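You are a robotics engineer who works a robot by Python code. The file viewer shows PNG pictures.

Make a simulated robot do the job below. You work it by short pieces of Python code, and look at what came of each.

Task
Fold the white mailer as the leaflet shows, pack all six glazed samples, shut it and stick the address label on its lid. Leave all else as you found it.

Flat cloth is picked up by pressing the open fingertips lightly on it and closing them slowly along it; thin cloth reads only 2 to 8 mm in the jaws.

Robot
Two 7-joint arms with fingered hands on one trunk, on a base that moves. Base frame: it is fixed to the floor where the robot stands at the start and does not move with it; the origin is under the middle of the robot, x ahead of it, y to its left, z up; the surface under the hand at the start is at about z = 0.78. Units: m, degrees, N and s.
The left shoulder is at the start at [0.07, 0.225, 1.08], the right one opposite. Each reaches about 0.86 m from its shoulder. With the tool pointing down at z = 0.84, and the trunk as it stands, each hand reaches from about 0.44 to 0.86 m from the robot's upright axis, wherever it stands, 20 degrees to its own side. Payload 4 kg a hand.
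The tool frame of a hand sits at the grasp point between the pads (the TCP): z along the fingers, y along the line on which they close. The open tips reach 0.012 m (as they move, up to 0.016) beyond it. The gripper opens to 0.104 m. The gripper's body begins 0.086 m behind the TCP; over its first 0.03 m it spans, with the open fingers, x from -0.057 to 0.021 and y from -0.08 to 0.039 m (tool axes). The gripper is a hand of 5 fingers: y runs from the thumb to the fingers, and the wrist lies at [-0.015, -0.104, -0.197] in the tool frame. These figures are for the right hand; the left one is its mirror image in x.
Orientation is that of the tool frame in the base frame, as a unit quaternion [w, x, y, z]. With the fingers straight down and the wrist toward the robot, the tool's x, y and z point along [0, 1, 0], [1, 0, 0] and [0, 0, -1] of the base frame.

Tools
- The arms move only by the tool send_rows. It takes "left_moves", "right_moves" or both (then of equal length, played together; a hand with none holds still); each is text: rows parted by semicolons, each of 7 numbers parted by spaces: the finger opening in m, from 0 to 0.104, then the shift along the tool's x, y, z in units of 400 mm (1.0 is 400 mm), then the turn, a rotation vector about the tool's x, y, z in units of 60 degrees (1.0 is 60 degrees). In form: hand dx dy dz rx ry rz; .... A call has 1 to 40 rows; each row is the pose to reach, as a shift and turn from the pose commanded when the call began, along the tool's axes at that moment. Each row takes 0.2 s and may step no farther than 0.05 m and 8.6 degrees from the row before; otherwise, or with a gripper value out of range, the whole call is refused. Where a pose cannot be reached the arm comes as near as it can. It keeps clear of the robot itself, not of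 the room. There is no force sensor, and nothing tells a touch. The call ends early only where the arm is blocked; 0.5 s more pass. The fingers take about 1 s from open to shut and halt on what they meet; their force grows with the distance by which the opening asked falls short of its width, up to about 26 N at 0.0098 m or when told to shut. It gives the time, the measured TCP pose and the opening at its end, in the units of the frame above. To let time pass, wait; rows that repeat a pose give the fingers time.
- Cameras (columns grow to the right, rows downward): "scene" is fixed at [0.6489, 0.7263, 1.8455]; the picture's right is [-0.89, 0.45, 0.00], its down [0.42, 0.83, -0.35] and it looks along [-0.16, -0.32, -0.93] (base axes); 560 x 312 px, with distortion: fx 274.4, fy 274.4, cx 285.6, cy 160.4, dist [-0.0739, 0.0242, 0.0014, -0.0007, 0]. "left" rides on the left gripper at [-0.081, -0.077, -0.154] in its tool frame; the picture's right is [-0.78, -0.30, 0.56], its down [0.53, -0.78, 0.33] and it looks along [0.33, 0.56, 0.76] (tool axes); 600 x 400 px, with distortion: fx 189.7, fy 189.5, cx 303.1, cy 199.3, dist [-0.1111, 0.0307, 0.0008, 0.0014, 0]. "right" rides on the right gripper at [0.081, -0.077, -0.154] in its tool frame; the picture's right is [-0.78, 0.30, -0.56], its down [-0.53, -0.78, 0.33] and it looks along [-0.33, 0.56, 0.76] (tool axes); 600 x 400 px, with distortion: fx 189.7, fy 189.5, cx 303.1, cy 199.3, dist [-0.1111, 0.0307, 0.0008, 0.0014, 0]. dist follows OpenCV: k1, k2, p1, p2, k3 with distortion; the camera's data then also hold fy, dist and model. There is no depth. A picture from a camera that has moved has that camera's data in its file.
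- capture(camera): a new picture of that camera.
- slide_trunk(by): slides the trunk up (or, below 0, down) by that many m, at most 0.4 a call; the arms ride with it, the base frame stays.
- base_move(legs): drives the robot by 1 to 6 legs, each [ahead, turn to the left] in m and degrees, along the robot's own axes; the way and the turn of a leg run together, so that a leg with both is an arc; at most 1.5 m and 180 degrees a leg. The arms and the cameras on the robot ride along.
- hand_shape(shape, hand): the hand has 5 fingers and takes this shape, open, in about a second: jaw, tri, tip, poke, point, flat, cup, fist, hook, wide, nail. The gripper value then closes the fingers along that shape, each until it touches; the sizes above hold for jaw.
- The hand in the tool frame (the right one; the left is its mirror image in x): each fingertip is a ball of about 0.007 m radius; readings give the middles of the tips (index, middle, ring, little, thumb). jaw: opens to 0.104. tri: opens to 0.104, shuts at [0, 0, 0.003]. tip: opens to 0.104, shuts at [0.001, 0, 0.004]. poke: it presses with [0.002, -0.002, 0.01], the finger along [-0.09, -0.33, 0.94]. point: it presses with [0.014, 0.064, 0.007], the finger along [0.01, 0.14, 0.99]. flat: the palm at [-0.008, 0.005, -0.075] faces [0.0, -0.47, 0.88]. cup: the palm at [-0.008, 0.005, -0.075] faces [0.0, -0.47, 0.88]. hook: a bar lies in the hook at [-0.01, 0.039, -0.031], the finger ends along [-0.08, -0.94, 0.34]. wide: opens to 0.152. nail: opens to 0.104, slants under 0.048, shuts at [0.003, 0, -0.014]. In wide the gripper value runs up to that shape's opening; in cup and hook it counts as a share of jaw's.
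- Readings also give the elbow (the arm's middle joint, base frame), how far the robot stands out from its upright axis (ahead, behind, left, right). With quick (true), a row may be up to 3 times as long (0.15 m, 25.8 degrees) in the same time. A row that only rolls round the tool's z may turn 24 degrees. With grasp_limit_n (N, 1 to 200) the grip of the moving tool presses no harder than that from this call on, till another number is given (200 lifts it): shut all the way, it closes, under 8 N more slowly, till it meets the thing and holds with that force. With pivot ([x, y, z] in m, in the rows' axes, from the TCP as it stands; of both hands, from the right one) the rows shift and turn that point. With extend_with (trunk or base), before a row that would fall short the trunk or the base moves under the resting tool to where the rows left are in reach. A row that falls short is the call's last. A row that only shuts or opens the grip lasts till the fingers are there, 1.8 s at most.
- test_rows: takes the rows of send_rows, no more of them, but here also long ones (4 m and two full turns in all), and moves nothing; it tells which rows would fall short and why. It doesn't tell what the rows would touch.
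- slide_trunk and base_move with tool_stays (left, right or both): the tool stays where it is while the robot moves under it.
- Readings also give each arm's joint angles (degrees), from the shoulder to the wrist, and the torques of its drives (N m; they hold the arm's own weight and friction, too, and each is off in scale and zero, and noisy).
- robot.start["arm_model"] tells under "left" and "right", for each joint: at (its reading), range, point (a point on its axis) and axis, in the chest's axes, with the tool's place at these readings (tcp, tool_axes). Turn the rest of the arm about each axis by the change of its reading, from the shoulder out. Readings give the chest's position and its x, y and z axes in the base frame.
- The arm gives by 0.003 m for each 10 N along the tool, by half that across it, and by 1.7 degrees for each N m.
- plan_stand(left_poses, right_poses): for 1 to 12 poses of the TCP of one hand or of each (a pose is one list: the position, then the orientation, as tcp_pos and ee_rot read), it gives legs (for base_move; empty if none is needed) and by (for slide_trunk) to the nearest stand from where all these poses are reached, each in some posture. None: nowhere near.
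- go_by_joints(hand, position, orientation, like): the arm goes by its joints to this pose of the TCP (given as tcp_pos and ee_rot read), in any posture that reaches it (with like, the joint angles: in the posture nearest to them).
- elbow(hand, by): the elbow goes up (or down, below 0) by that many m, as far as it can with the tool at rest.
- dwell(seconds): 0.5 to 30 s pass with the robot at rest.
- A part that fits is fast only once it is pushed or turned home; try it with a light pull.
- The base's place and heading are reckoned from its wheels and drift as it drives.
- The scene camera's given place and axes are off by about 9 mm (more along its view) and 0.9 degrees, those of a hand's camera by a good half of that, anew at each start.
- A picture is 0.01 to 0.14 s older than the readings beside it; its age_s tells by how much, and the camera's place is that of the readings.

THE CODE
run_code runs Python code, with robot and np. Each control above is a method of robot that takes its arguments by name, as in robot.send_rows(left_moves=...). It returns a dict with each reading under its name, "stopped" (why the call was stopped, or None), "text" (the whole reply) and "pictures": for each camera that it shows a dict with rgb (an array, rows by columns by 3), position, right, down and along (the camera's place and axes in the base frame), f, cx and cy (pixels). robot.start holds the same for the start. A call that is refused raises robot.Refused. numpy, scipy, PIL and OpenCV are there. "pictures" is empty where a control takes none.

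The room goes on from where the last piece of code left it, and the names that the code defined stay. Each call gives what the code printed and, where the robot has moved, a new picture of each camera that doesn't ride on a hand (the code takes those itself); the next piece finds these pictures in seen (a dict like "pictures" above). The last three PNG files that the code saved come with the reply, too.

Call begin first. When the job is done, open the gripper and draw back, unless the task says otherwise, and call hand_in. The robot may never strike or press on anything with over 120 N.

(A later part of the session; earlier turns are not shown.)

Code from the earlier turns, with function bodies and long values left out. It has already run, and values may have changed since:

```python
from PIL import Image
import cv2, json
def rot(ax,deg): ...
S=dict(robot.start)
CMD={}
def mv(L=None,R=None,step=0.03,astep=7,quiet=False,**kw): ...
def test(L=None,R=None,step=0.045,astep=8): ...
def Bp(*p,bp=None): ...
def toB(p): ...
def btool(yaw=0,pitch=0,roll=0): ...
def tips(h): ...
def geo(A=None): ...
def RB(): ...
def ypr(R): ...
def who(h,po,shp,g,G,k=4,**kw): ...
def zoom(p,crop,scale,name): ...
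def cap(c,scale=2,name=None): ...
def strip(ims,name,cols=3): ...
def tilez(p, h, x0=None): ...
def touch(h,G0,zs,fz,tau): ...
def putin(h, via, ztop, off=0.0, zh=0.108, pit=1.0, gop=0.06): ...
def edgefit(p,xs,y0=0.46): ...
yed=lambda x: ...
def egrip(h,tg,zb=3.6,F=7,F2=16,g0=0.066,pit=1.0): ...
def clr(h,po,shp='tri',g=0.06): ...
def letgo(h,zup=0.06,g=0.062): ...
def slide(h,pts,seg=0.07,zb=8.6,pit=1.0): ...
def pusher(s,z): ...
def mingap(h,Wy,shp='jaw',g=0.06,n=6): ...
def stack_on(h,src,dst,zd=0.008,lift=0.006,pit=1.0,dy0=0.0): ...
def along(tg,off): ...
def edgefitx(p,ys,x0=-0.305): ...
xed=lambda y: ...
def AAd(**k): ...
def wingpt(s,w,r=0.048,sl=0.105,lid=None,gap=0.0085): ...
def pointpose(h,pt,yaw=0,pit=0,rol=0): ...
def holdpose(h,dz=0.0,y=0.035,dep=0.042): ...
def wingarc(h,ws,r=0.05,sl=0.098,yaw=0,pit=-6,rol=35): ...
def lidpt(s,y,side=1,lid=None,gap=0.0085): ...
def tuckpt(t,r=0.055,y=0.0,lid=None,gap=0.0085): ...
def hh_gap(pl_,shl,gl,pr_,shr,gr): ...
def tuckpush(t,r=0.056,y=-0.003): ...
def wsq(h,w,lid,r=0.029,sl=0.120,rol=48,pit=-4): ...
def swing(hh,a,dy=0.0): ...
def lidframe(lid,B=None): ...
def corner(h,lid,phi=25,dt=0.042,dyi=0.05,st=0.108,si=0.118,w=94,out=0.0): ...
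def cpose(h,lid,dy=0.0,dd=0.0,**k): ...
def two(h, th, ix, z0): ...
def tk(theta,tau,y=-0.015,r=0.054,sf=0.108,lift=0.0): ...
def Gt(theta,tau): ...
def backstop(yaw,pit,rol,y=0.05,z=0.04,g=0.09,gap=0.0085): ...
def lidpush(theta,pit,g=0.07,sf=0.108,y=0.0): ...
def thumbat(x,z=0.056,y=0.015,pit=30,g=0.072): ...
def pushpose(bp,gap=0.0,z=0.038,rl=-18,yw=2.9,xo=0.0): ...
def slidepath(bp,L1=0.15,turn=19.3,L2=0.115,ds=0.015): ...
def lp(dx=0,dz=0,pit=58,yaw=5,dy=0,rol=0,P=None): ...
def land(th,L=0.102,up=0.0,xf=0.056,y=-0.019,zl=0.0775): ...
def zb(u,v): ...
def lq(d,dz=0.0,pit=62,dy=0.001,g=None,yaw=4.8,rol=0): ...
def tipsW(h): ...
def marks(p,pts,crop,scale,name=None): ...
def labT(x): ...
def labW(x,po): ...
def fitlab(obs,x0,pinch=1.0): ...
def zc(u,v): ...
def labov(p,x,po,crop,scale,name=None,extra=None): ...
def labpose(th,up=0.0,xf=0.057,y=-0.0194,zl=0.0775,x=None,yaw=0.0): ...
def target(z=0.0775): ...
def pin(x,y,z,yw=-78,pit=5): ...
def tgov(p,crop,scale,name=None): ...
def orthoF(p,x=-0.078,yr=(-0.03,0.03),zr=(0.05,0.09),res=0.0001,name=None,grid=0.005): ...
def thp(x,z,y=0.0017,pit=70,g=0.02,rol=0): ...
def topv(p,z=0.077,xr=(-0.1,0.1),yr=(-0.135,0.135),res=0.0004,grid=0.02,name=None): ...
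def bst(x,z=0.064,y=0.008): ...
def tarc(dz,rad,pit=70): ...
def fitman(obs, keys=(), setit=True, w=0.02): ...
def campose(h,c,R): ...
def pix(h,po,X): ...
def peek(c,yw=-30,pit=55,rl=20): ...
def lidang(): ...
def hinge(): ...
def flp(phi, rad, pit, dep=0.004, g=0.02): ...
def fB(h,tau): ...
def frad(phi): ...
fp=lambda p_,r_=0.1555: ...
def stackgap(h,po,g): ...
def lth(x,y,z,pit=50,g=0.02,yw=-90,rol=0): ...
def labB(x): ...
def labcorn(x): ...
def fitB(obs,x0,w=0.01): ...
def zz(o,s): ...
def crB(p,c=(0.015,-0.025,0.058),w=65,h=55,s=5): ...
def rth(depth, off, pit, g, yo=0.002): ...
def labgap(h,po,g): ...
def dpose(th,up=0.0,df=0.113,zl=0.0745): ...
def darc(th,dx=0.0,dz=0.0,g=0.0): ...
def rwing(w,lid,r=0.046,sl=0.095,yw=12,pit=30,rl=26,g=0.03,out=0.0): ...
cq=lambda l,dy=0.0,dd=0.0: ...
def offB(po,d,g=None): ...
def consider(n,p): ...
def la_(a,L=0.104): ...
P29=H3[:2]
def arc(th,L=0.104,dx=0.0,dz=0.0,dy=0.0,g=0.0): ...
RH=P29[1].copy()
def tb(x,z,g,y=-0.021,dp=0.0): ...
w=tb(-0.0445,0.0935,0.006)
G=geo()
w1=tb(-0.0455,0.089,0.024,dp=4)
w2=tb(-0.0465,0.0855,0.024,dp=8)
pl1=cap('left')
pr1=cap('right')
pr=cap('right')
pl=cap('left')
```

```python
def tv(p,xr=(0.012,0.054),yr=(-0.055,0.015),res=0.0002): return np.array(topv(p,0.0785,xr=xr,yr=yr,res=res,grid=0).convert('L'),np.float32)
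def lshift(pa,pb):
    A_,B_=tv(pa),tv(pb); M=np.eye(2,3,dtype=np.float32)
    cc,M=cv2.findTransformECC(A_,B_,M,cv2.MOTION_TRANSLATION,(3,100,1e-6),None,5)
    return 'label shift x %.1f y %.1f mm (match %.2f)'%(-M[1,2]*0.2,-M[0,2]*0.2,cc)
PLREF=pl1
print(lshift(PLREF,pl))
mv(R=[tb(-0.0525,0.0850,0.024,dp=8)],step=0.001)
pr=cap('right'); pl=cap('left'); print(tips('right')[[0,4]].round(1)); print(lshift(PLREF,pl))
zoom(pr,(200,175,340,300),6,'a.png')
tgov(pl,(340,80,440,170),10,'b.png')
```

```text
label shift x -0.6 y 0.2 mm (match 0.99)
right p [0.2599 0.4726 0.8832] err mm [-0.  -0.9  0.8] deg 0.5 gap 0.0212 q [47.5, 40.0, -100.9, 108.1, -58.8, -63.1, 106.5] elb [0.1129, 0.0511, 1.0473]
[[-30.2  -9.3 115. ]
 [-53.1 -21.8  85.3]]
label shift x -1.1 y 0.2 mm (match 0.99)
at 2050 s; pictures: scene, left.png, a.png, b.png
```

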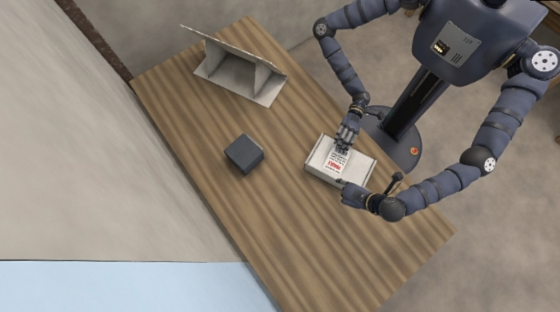

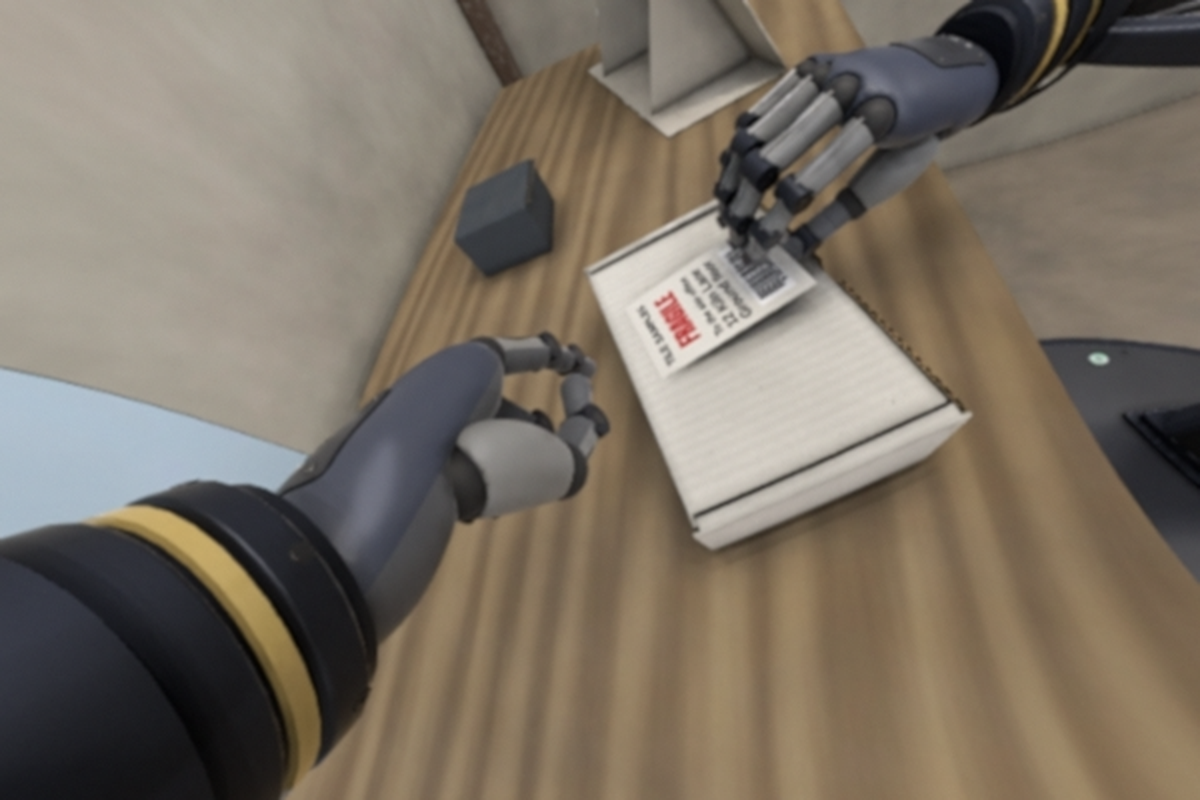

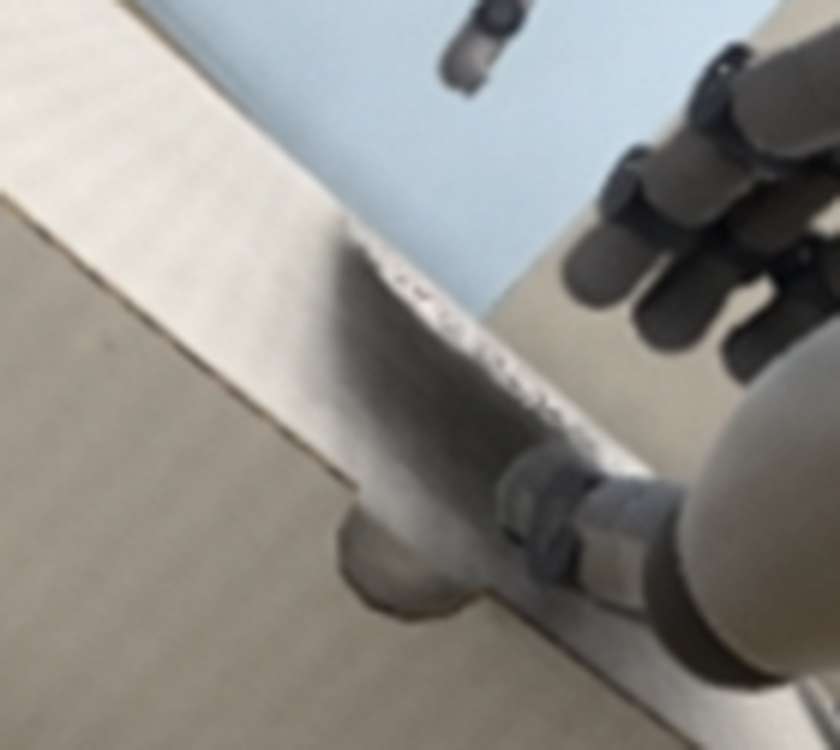

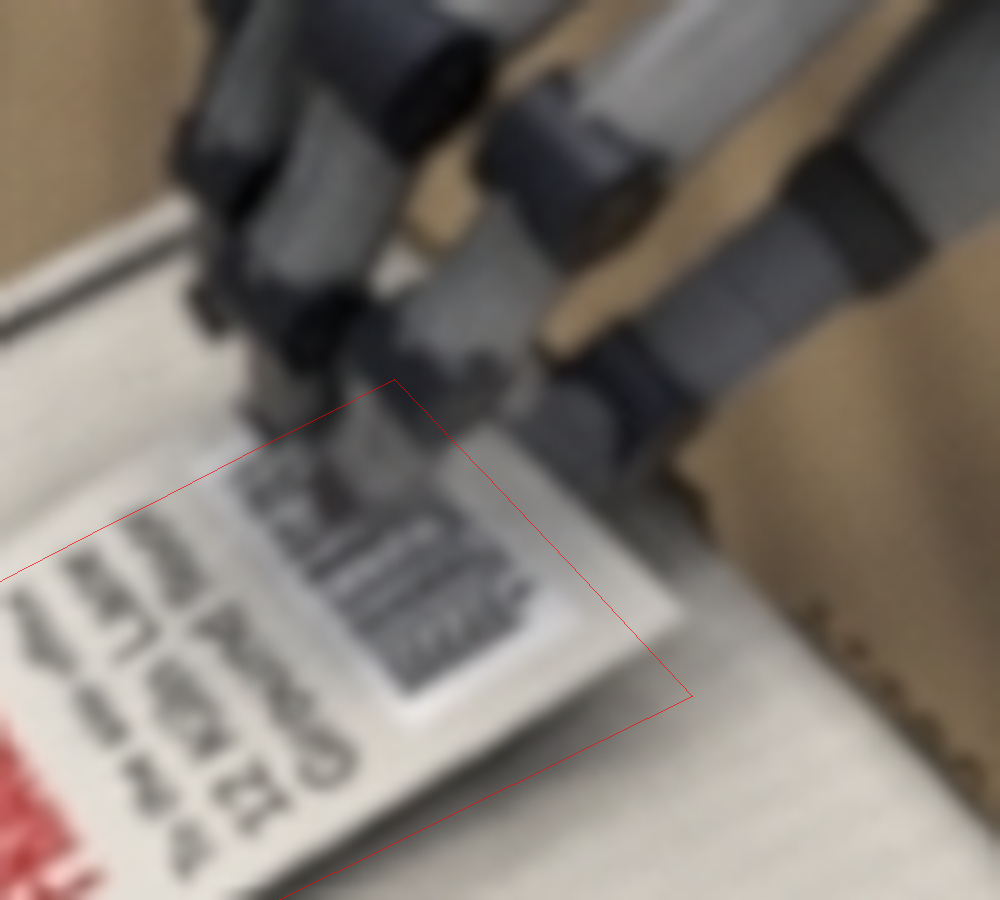

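```python
for x,z,dp in [(-0.055,0.0838,16),(-0.060,0.083,22),(-0.064,0.083,22),(-0.067,0.083,22)]:
    w=tb(x,z,0.03,dp=dp); print(x,who('right',w[:2],'jaw',0.03,G,k=5))
tauR=np.array(S['right_joint torques'])
mv(R=[tb(-0.0545,0.0842,0.03,dp=14),tb(-0.0565,0.0835,0.03,dp=20)],step=0.001,astep=1.5)
pr=cap('right'); pl=cap('left'); print(tips('right')[[0,4]].round(1),fB('right',tauR).round(1)); print(lshift(PLREF,pl))
zoom(pr,(200,175,340,300),6,'a.png')
tgov(pl,(340,80,440,170),10,'b.png')
```

```text
-0.055 {'ttip': 2, 't2': 4, 't1': 11, 'itip': 30, 'mtip': 33}
-0.06 {'ttip': 1, 't2': 4, 't1': 14, 'itip': 26, 'mtip': 29}
-0.064 {'ttip': 1, 't2': 3, 't1': 16, 'itip': 26, 'mtip': 29}
-0.067 {'ttip': 2, 't2': 2, 't1': 18, 'itip': 26, 'mtip': 29}
right p [0.2626 0.4738 0.8812] err mm [ 1.6 -1.   0.7] deg 0.3 gap 0.0304 q [52.1, 41.2, -99.3, 113.1, -38.8, -58.7, 95.9] elb [0.1252, 0.0511, 1.0665]
[[-23.1  -9.1 110.9]
 [-55.8 -21.9  83.8]] [-2.4 -1.6  2.4]
label shift x 0.4 y 0.4 mm (match 0.99)
at 2052 s; pictures: scene, left.png, a.png, b.png
```

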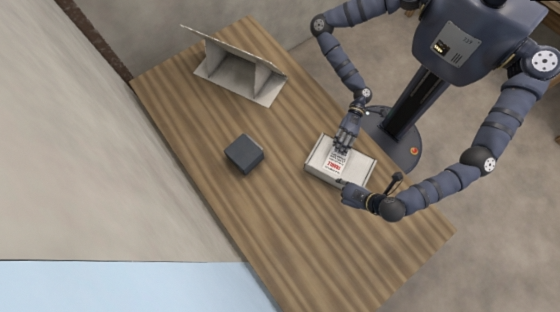

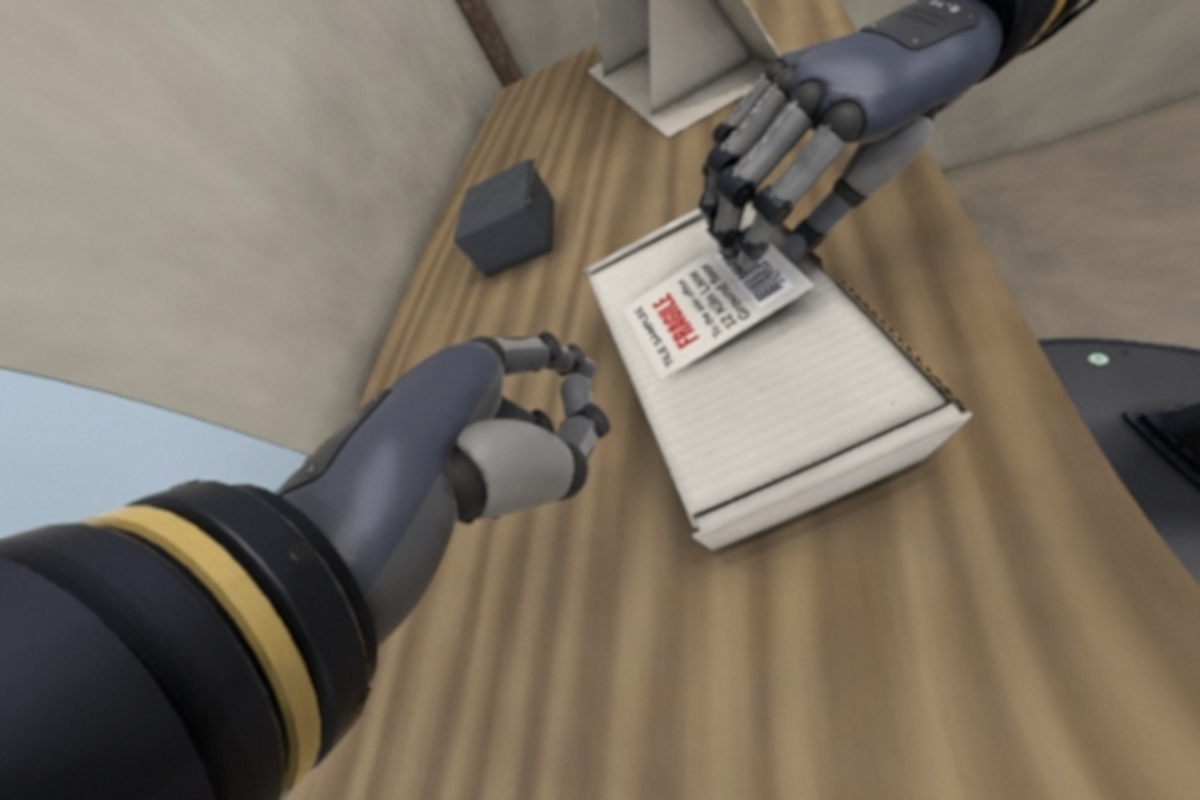

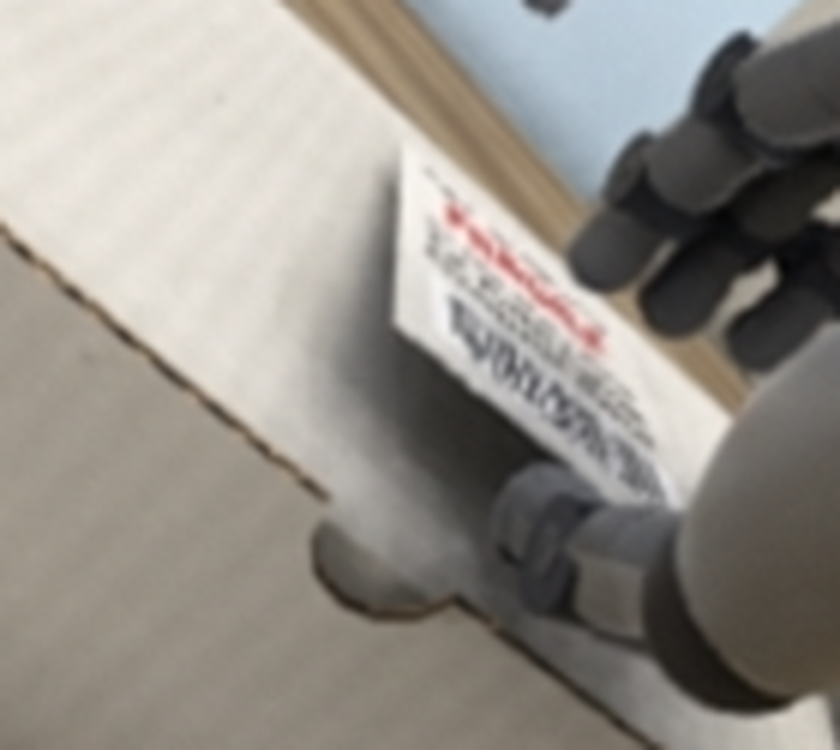

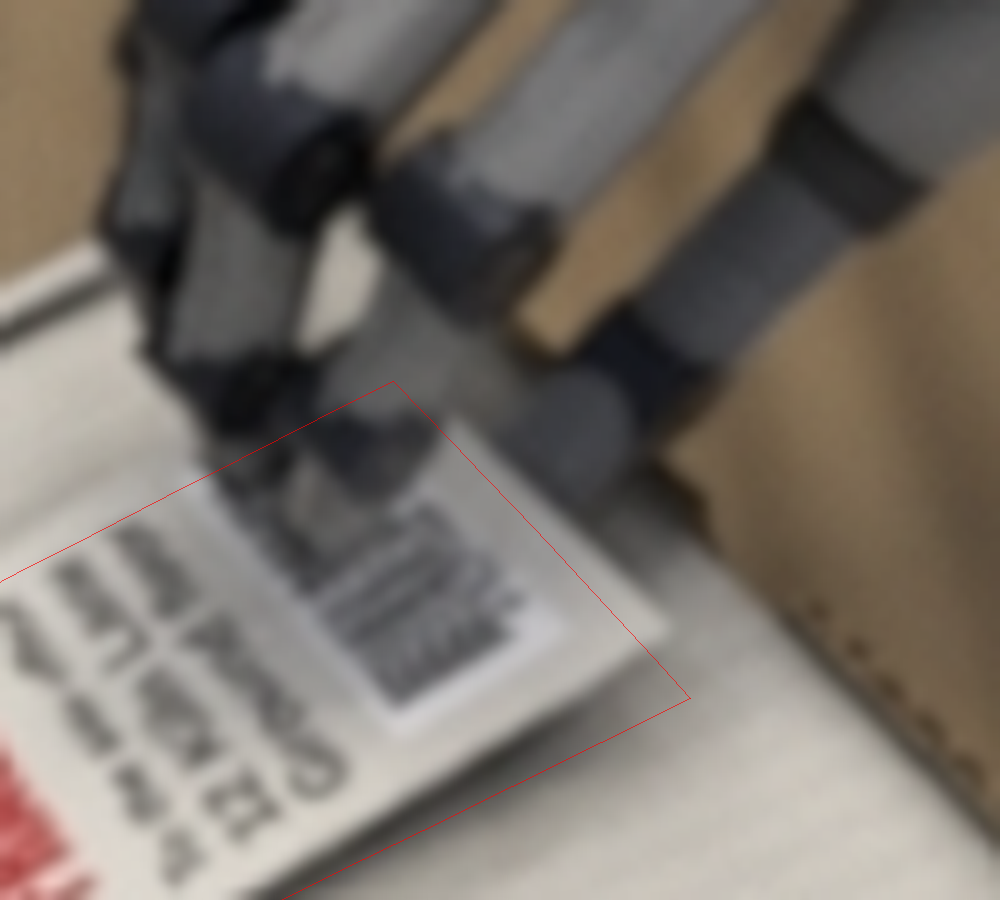

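```python
tauR=np.array(S['right_joint torques'])
mv(R=[tb(-0.058,0.0827,0.03,dp=22),tb(-0.0598,0.0822,0.03,dp=24)],step=0.0005,astep=1.0)
pr=cap('right'); pl=cap('left'); print(tips('right')[[0,4]].round(1),fB('right',tauR).round(1)); print(lshift(PLREF,pl))
zoom(pr,(200,175,340,300),6,'a.png')
tgov(pl,(340,80,440,170),10,'b.png')
```

```text
right p [0.261  0.4724 0.8799] err mm [ 1.8 -1.2  1.8] deg 0.3 gap 0.0296 q [53.7, 41.4, -99.1, 114.4, -31.9, -58.1, 92.5] elb [0.1285, 0.0465, 1.0725]
[[-24.5  -9.4 108.3]
 [-58.2 -22.3  84. ]] [-2.4 -0.5  3.9]
label shift x 1.2 y 1.0 mm (match 0.99)
at 2054 s; pictures: scene, left.png, a.png, b.png
```

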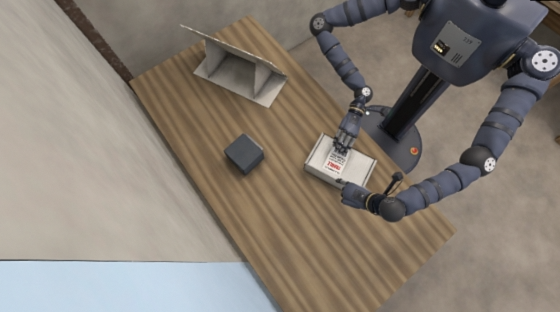

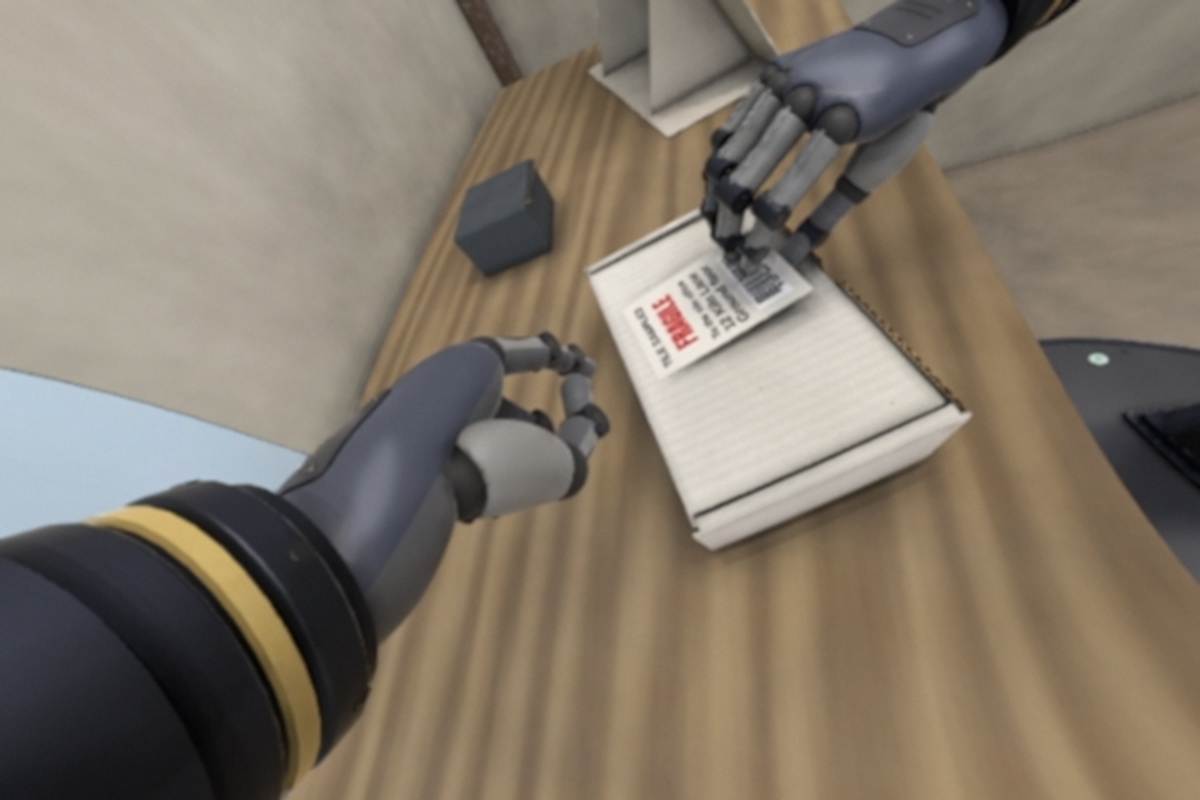

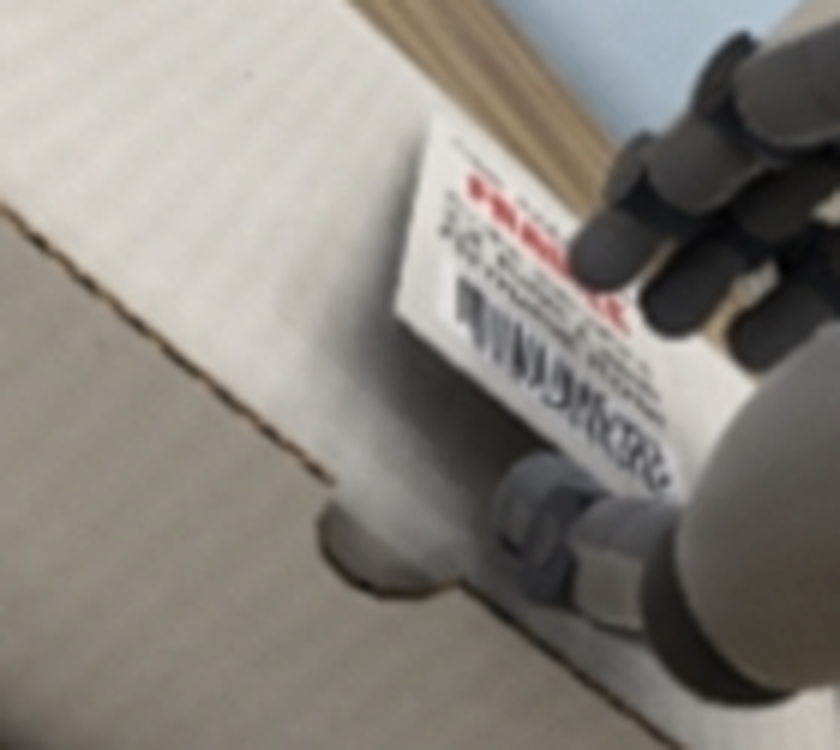

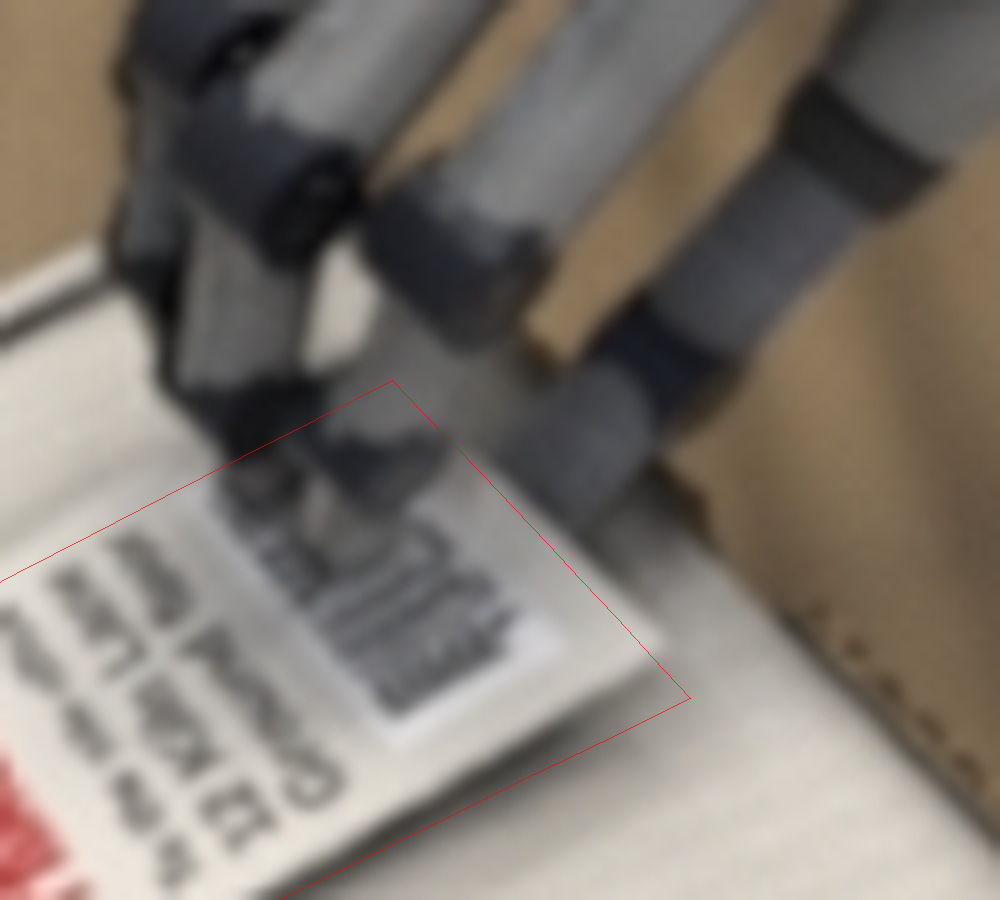

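```python
ims=[];ims2=[]
for x in (-0.0613,-0.0628,-0.0643,-0.066):
    mv(R=[tb(x,0.0826,0.03,dp=24)],step=0.0003,quiet=True)
    pr=cap('right'); pl=cap('left')
    try: s_=lshift(PLREF,pl)
    except Exception as e: s_='no match'
    print(x,tips('right')[4].round(1),s_)
    ims.append(zoom(pr,(230,180,330,280),4,None)); ims2.append(tgov(pl,(350,90,430,170),5))
strip(ims+ims2,'a.png',4)
tgov(pl,(280,70,440,220),7,'b.png')
```

```text
-0.0613 [-62.  -19.7  82.9] label shift x 4.8 y 4.0 mm (match 0.95)
-0.0628 [-62.8 -21.6  83.3] label shift x 4.8 y 4.1 mm (match 0.95)
-0.0643 [-64.3 -22.2  83. ] label shift x 4.8 y 4.1 mm (match 0.94)
-0.066 [-66.3 -22.2  84.2] label shift x 4.9 y 4.0 mm (match 0.94)
at 2060 s; pictures: scene, left.png, a.png, b.png
```

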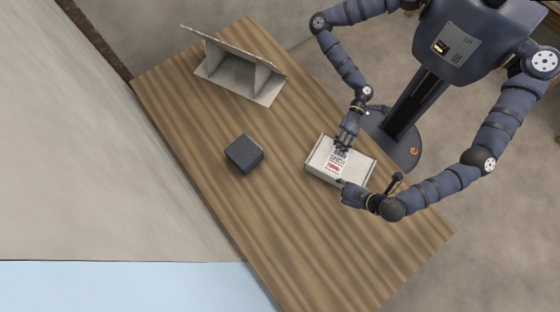

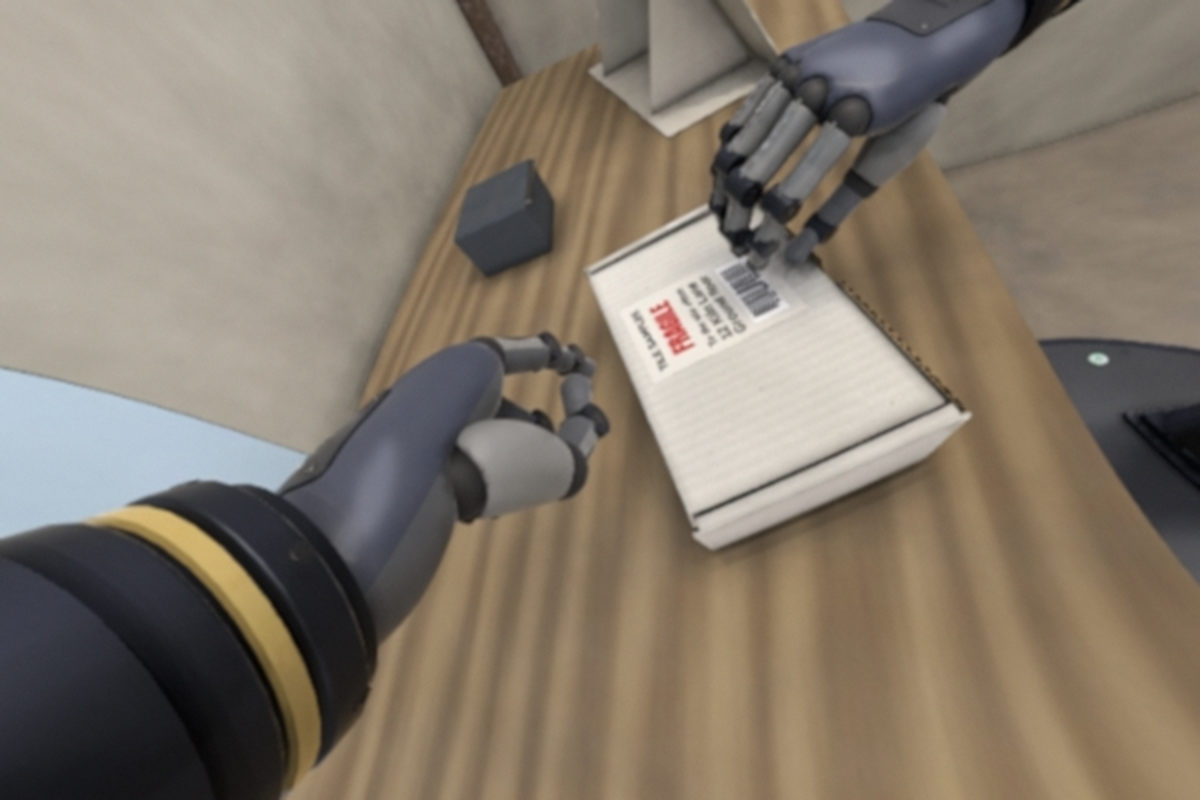

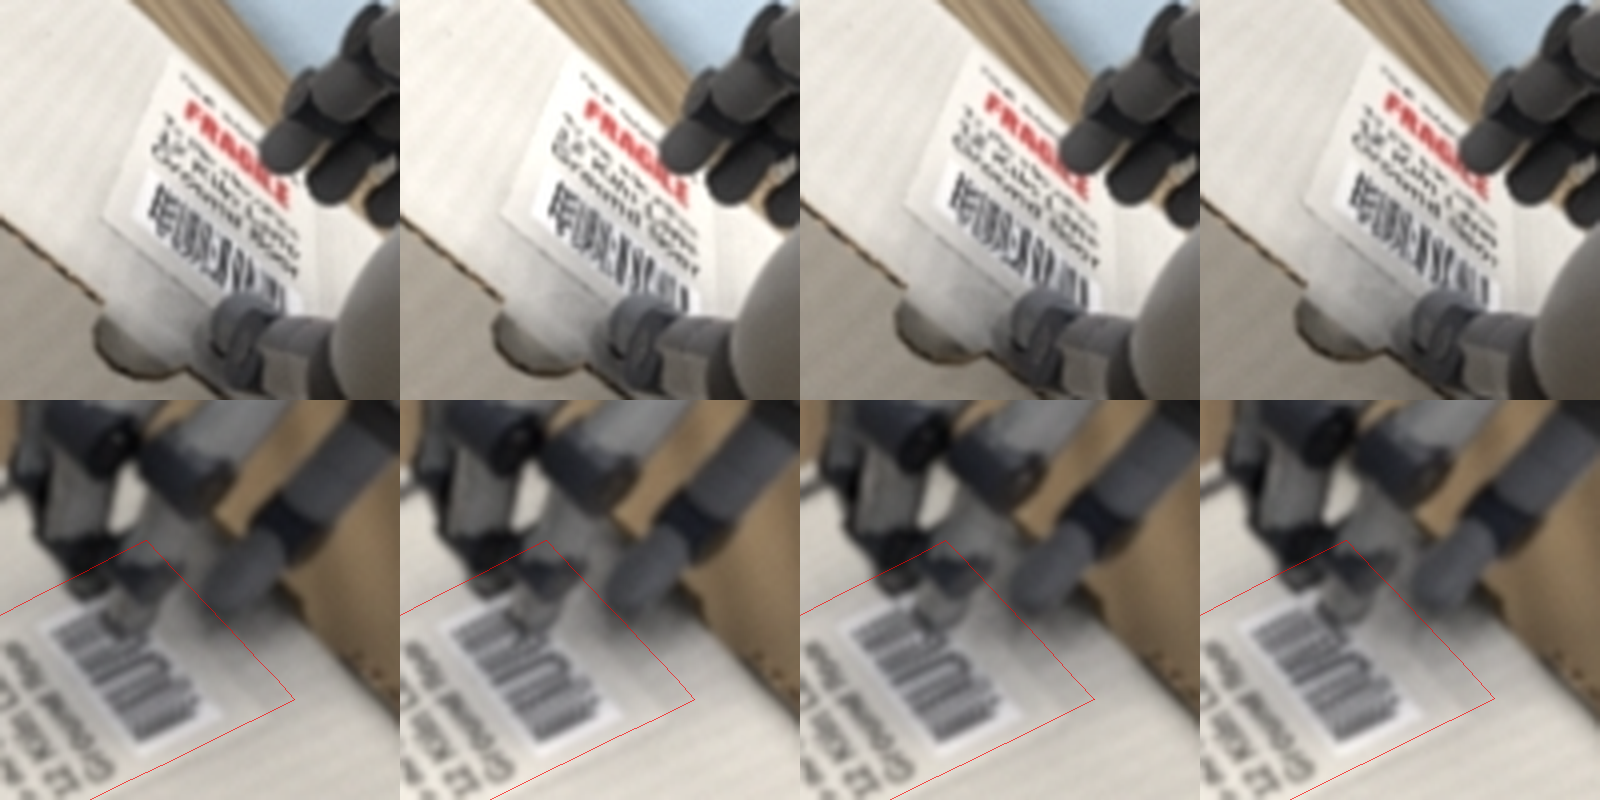

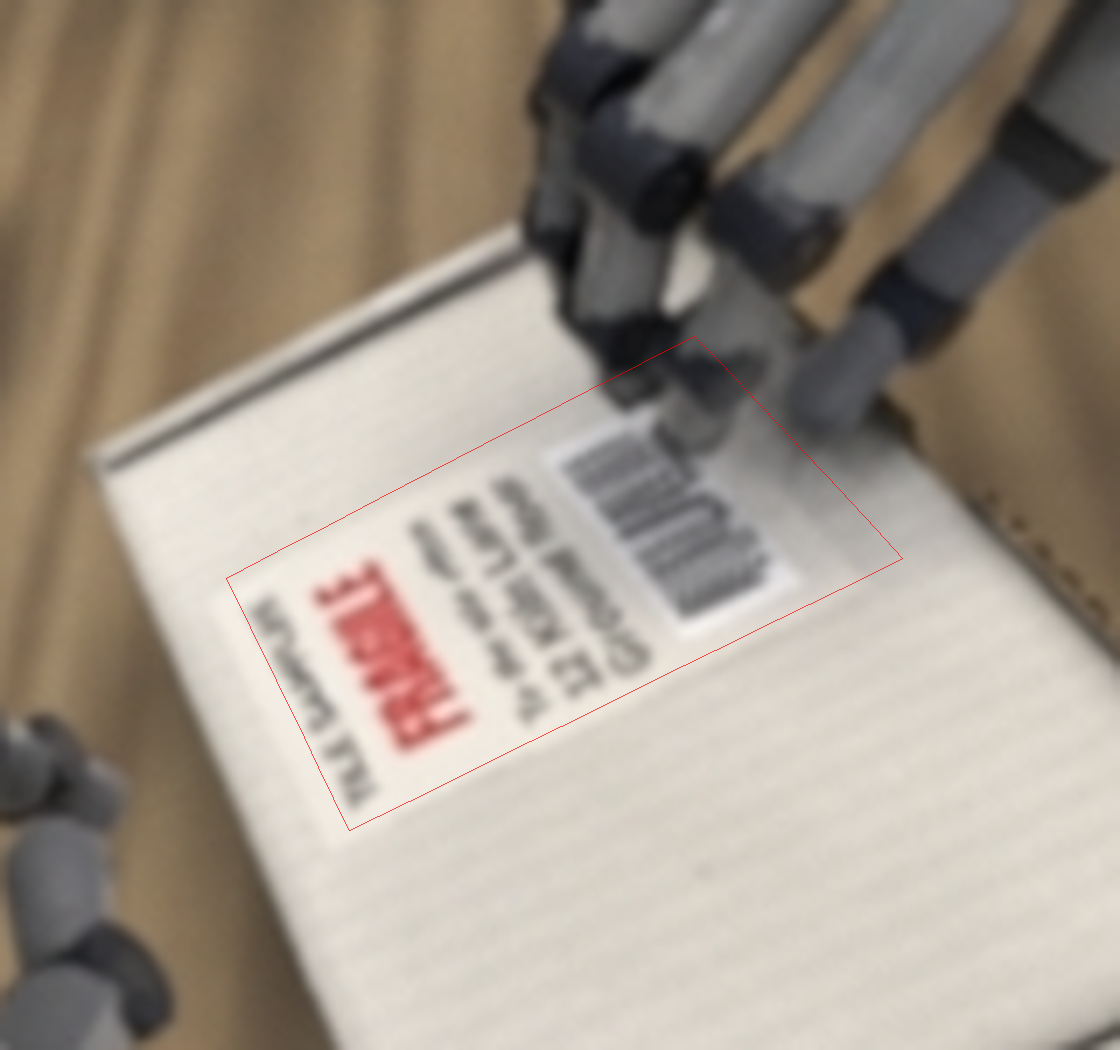

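```python
mv(R=[tb(-0.068,0.092,0.03,dp=24)],step=0.003)
w=(Bp(-0.02,-0.09,0.16),btool(0,15,0),0.03)
r=test(R=[offB(CMD['right'],[0,0,0.04]),w]); print(hh_gap(CMD['left'],'point',0,w,'jaw',0.03))
if 'every row' in r['text']: mv(R=[offB(CMD['right'],[0,0,0.04]),w],step=0.015)
pr=cap('right'); pl=cap('left')
def enh(I,lo=150,hi=250):
    a=np.array(I).astype(float); return Image.fromarray(np.clip((a-lo)/(hi-lo)*255,0,255).astype(np.uint8))
A_=topv(pl,0.0772,res=0.00025,grid=0.02); B_=topv(pr,0.0772,res=0.00025,grid=0.02)
enh(A_,160,245).save('a.png'); enh(B_,170,255).save('b.png')
```

```text
right p [0.2532 0.4674 0.8886] err mm [ 1.  -1.9  0.7] deg 0.3 gap 0.0298 q [54.7, 42.5, -100.0, 117.0, -31.1, -59.5, 92.0] elb [0.1307, 0.0461, 1.079]
5 rows: every row is in reach
right fingertips at the last pose, as now bent (base frame): [[0.334, 0.439, 0.942], [0.344, 0.425, 0.942], [0.351, 0.411, 0.946], [0.359, 0.397, 0.958], [0.3, 0.411, 0.931]]
('i2', 'i2', 126)
right p [0.3196 0.4233 0.9406] err mm [ 1.4 -0.9  0.6] deg 0.3 gap 0.0295 q [76.8, 47.8, -97.1, 115.0, 23.6, -54.7, 75.6] elb [0.1583, 0.0296, 1.171]
at 2063 s; pictures: scene, left.png, a.png, b.png
```

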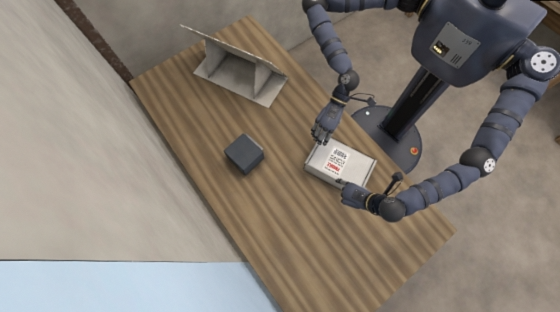

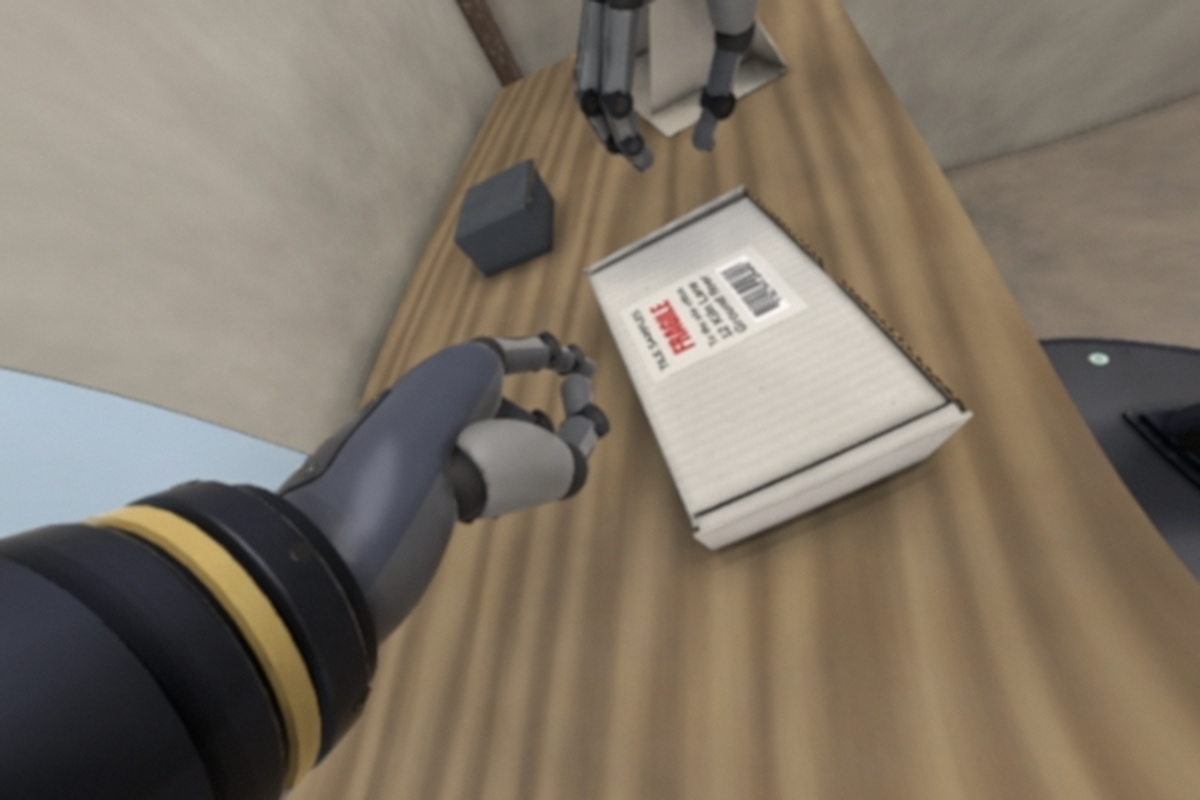

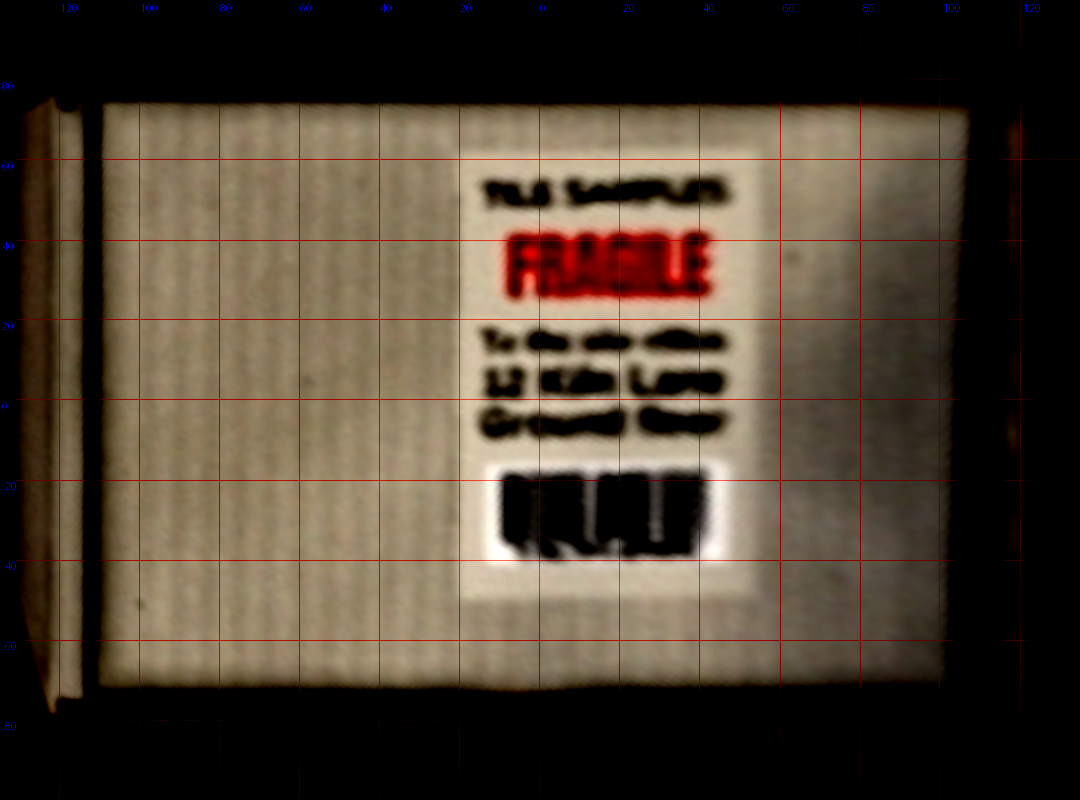

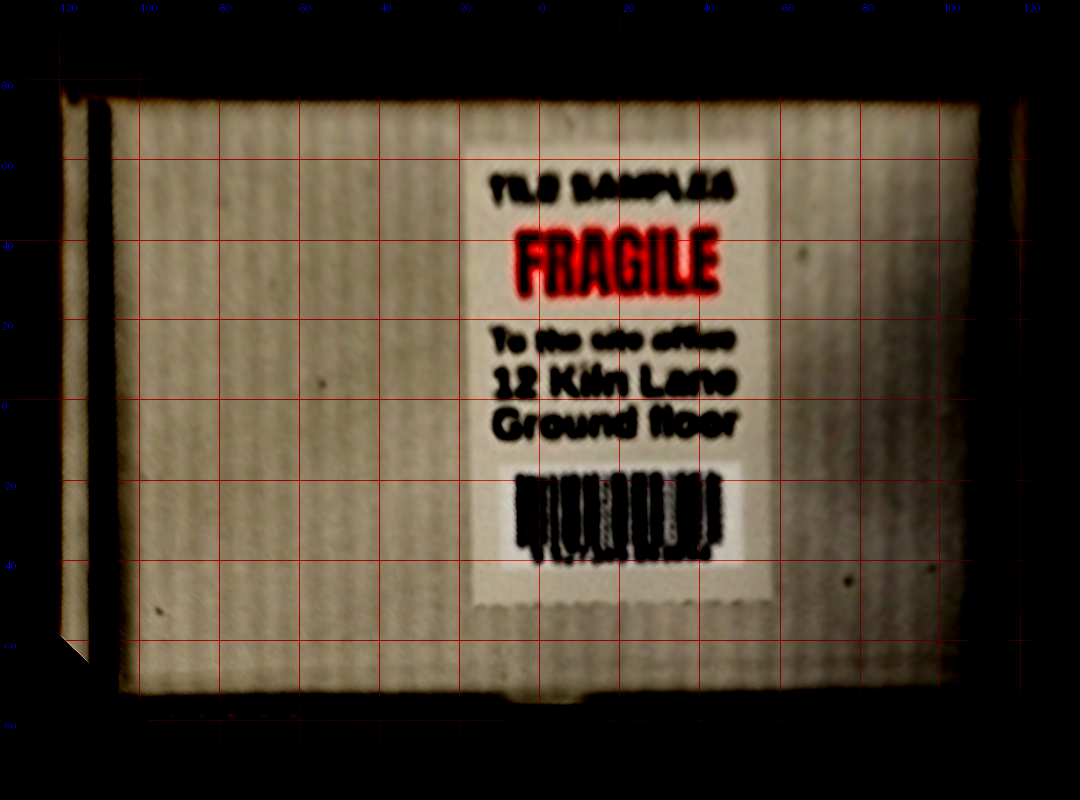

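```python
G=geo()
pa=pin(0.05,0.0,0.125); pb=pin(0.010,-0.019,0.095); pc=pin(0.0,-0.019,0.085)
for w in (pa,pb,pc): print(hh_gap(w,'point',0,CMD['right'],'jaw',0.03),who('left',w[:2],'point',0,G,k=3))
r=test(L=[pa,pb,pc])
```

```text
('i1', 'i2', 86) {'itip': 40, 'i2': 44, 't2': 57}
('i1', 'itip', 64) {'itip': 11, 'i2': 15, 't2': 28}
('i1', 'itip', 68) {'itip': 1, 'i2': 5, 't2': 18}
6 rows: every row is in reach
left fingertips at the last pose, as now bent (base frame): [[0.296, 0.496, 0.864], [0.262, 0.566, 0.915], [0.271, 0.579, 0.921], [0.279, 0.587, 0.924], [0.27, 0.517, 0.888]]
at 2063 s; pictures: scene
```

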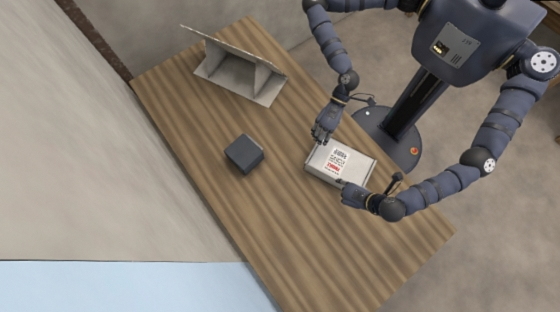

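```python
mv(L=[pa,pin(0.022,-0.019,0.095)],step=0.012)
mv(L=[pin(0.020,-0.019,0.0885)],step=0.002)
PR0=cap('right')
def tvv(p,xr,yr,res=0.0002): return np.array(topv(p,0.0775,xr=xr,yr=yr,res=res,grid=0).convert('L'),np.float32)
def sh(pa_,pb_,xr,yr):
    A_,B_=tvv(pa_,xr,yr),tvv(pb_,xr,yr); M=np.eye(2,3,dtype=np.float32)
    try: cc,M=cv2.findTransformECC(A_,B_,M,cv2.MOTION_TRANSLATION,(3,100,1e-6),None,5)
    except Exception: return np.array([np.nan]*3)
    return np.array([-M[1,2]*0.2,-M[0,2]*0.2,cc]).round(2)
RL_=((-0.05,-0.012),(-0.056,0.016)); RBX=((-0.095,-0.06),(-0.03,0.03))
tauL=np.array(S['left_joint torques'])
x,z=0.020,0.0885
for i in range(9):
    x-=0.002; z-=0.0005
    mv(L=[pin(x,-0.019,z)],step=0.001,quiet=True)
    pr=cap('right'); a=sh(PR0,pr,*RL_); b=sh(PR0,pr,*RBX); f=fB('left',tauL)
    print(round(x,4),round(z,4),tips('left')[0].round(1),f.round(1),'label',a,'box',b)
    if abs(a[0]-b[0])>0.7 or f[2]>3 or abs(b[0])>1: break
topv(pr,0.0775,res=0.00025,name='a.png')
```

```text
left p [0.2843 0.5619 0.8696] err mm [1.7 0.4 0.1] deg 0.2 gap 0.0959 q [53.4, 27.2, -65.7, 85.1, 67.9, -51.1, -15.7] elb [-0.0577, 0.816, 1.0574]
left p [0.2815 0.5617 0.8633] err mm [0.6 1.2 0.3] deg 0.2 gap 0.0959 q [52.6, 27.5, -65.8, 85.2, 67.5, -50.5, -15.9] elb [-0.0617, 0.8171, 1.0547]
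0.018 0.088 [ 15.5 -17.8  87.3] [-0.4  0.1  0.5] label [ 0.02 -0.01  1.  ] box [ 0.03 -0.01  1.  ]
0.016 0.0875 [ 15.1 -17.4  86.8] [-0.3  0.4  0.2] label [0.04 0.04 0.99] box [0.05 0.02 1.  ]
0.014 0.087 [ 13.1 -17.6  86.1] [-0.3 -0.3  0.5] label [-0.    0.01  1.  ] box [ 0. -0.  1.]
0.012 0.0865 [ 10.5 -17.   86.1] [-0.5 -0.3  0.9] label [0.02 0.02 1.  ] box [0.02 0.   1.  ]
0.01 0.086 [  9.1 -18.   85.1] [-0.3  1.1  1.5] label [ 0.07 -0.02  0.98] box [ 0.07 -0.02  0.99]
0.008 0.0855 [  6.9 -17.5  84.3] [-0.2 -0.1  1.1] label [-0.    0.01  1.  ] box [0. 0. 1.]
0.006 0.085 [  3.7 -16.9  84.8] [-0.3  0.4  1.4] label [ 0.08 -0.02  0.98] box [ 0.07 -0.02  0.99]
0.004 0.0845 [  3.6 -16.8  82.6] [-0.5  0.5  1.4] label [0.08 0.16 0.97] box [ 0.07 -0.01  0.99]
0.002 0.084 [  1.4 -17.1  82.3] [-0.6  0.   1.7] label [-0.74 -0.17  0.98] box [ 0.08 -0.05  0.99]
at 2075 s; pictures: scene, right.png, a.png
```

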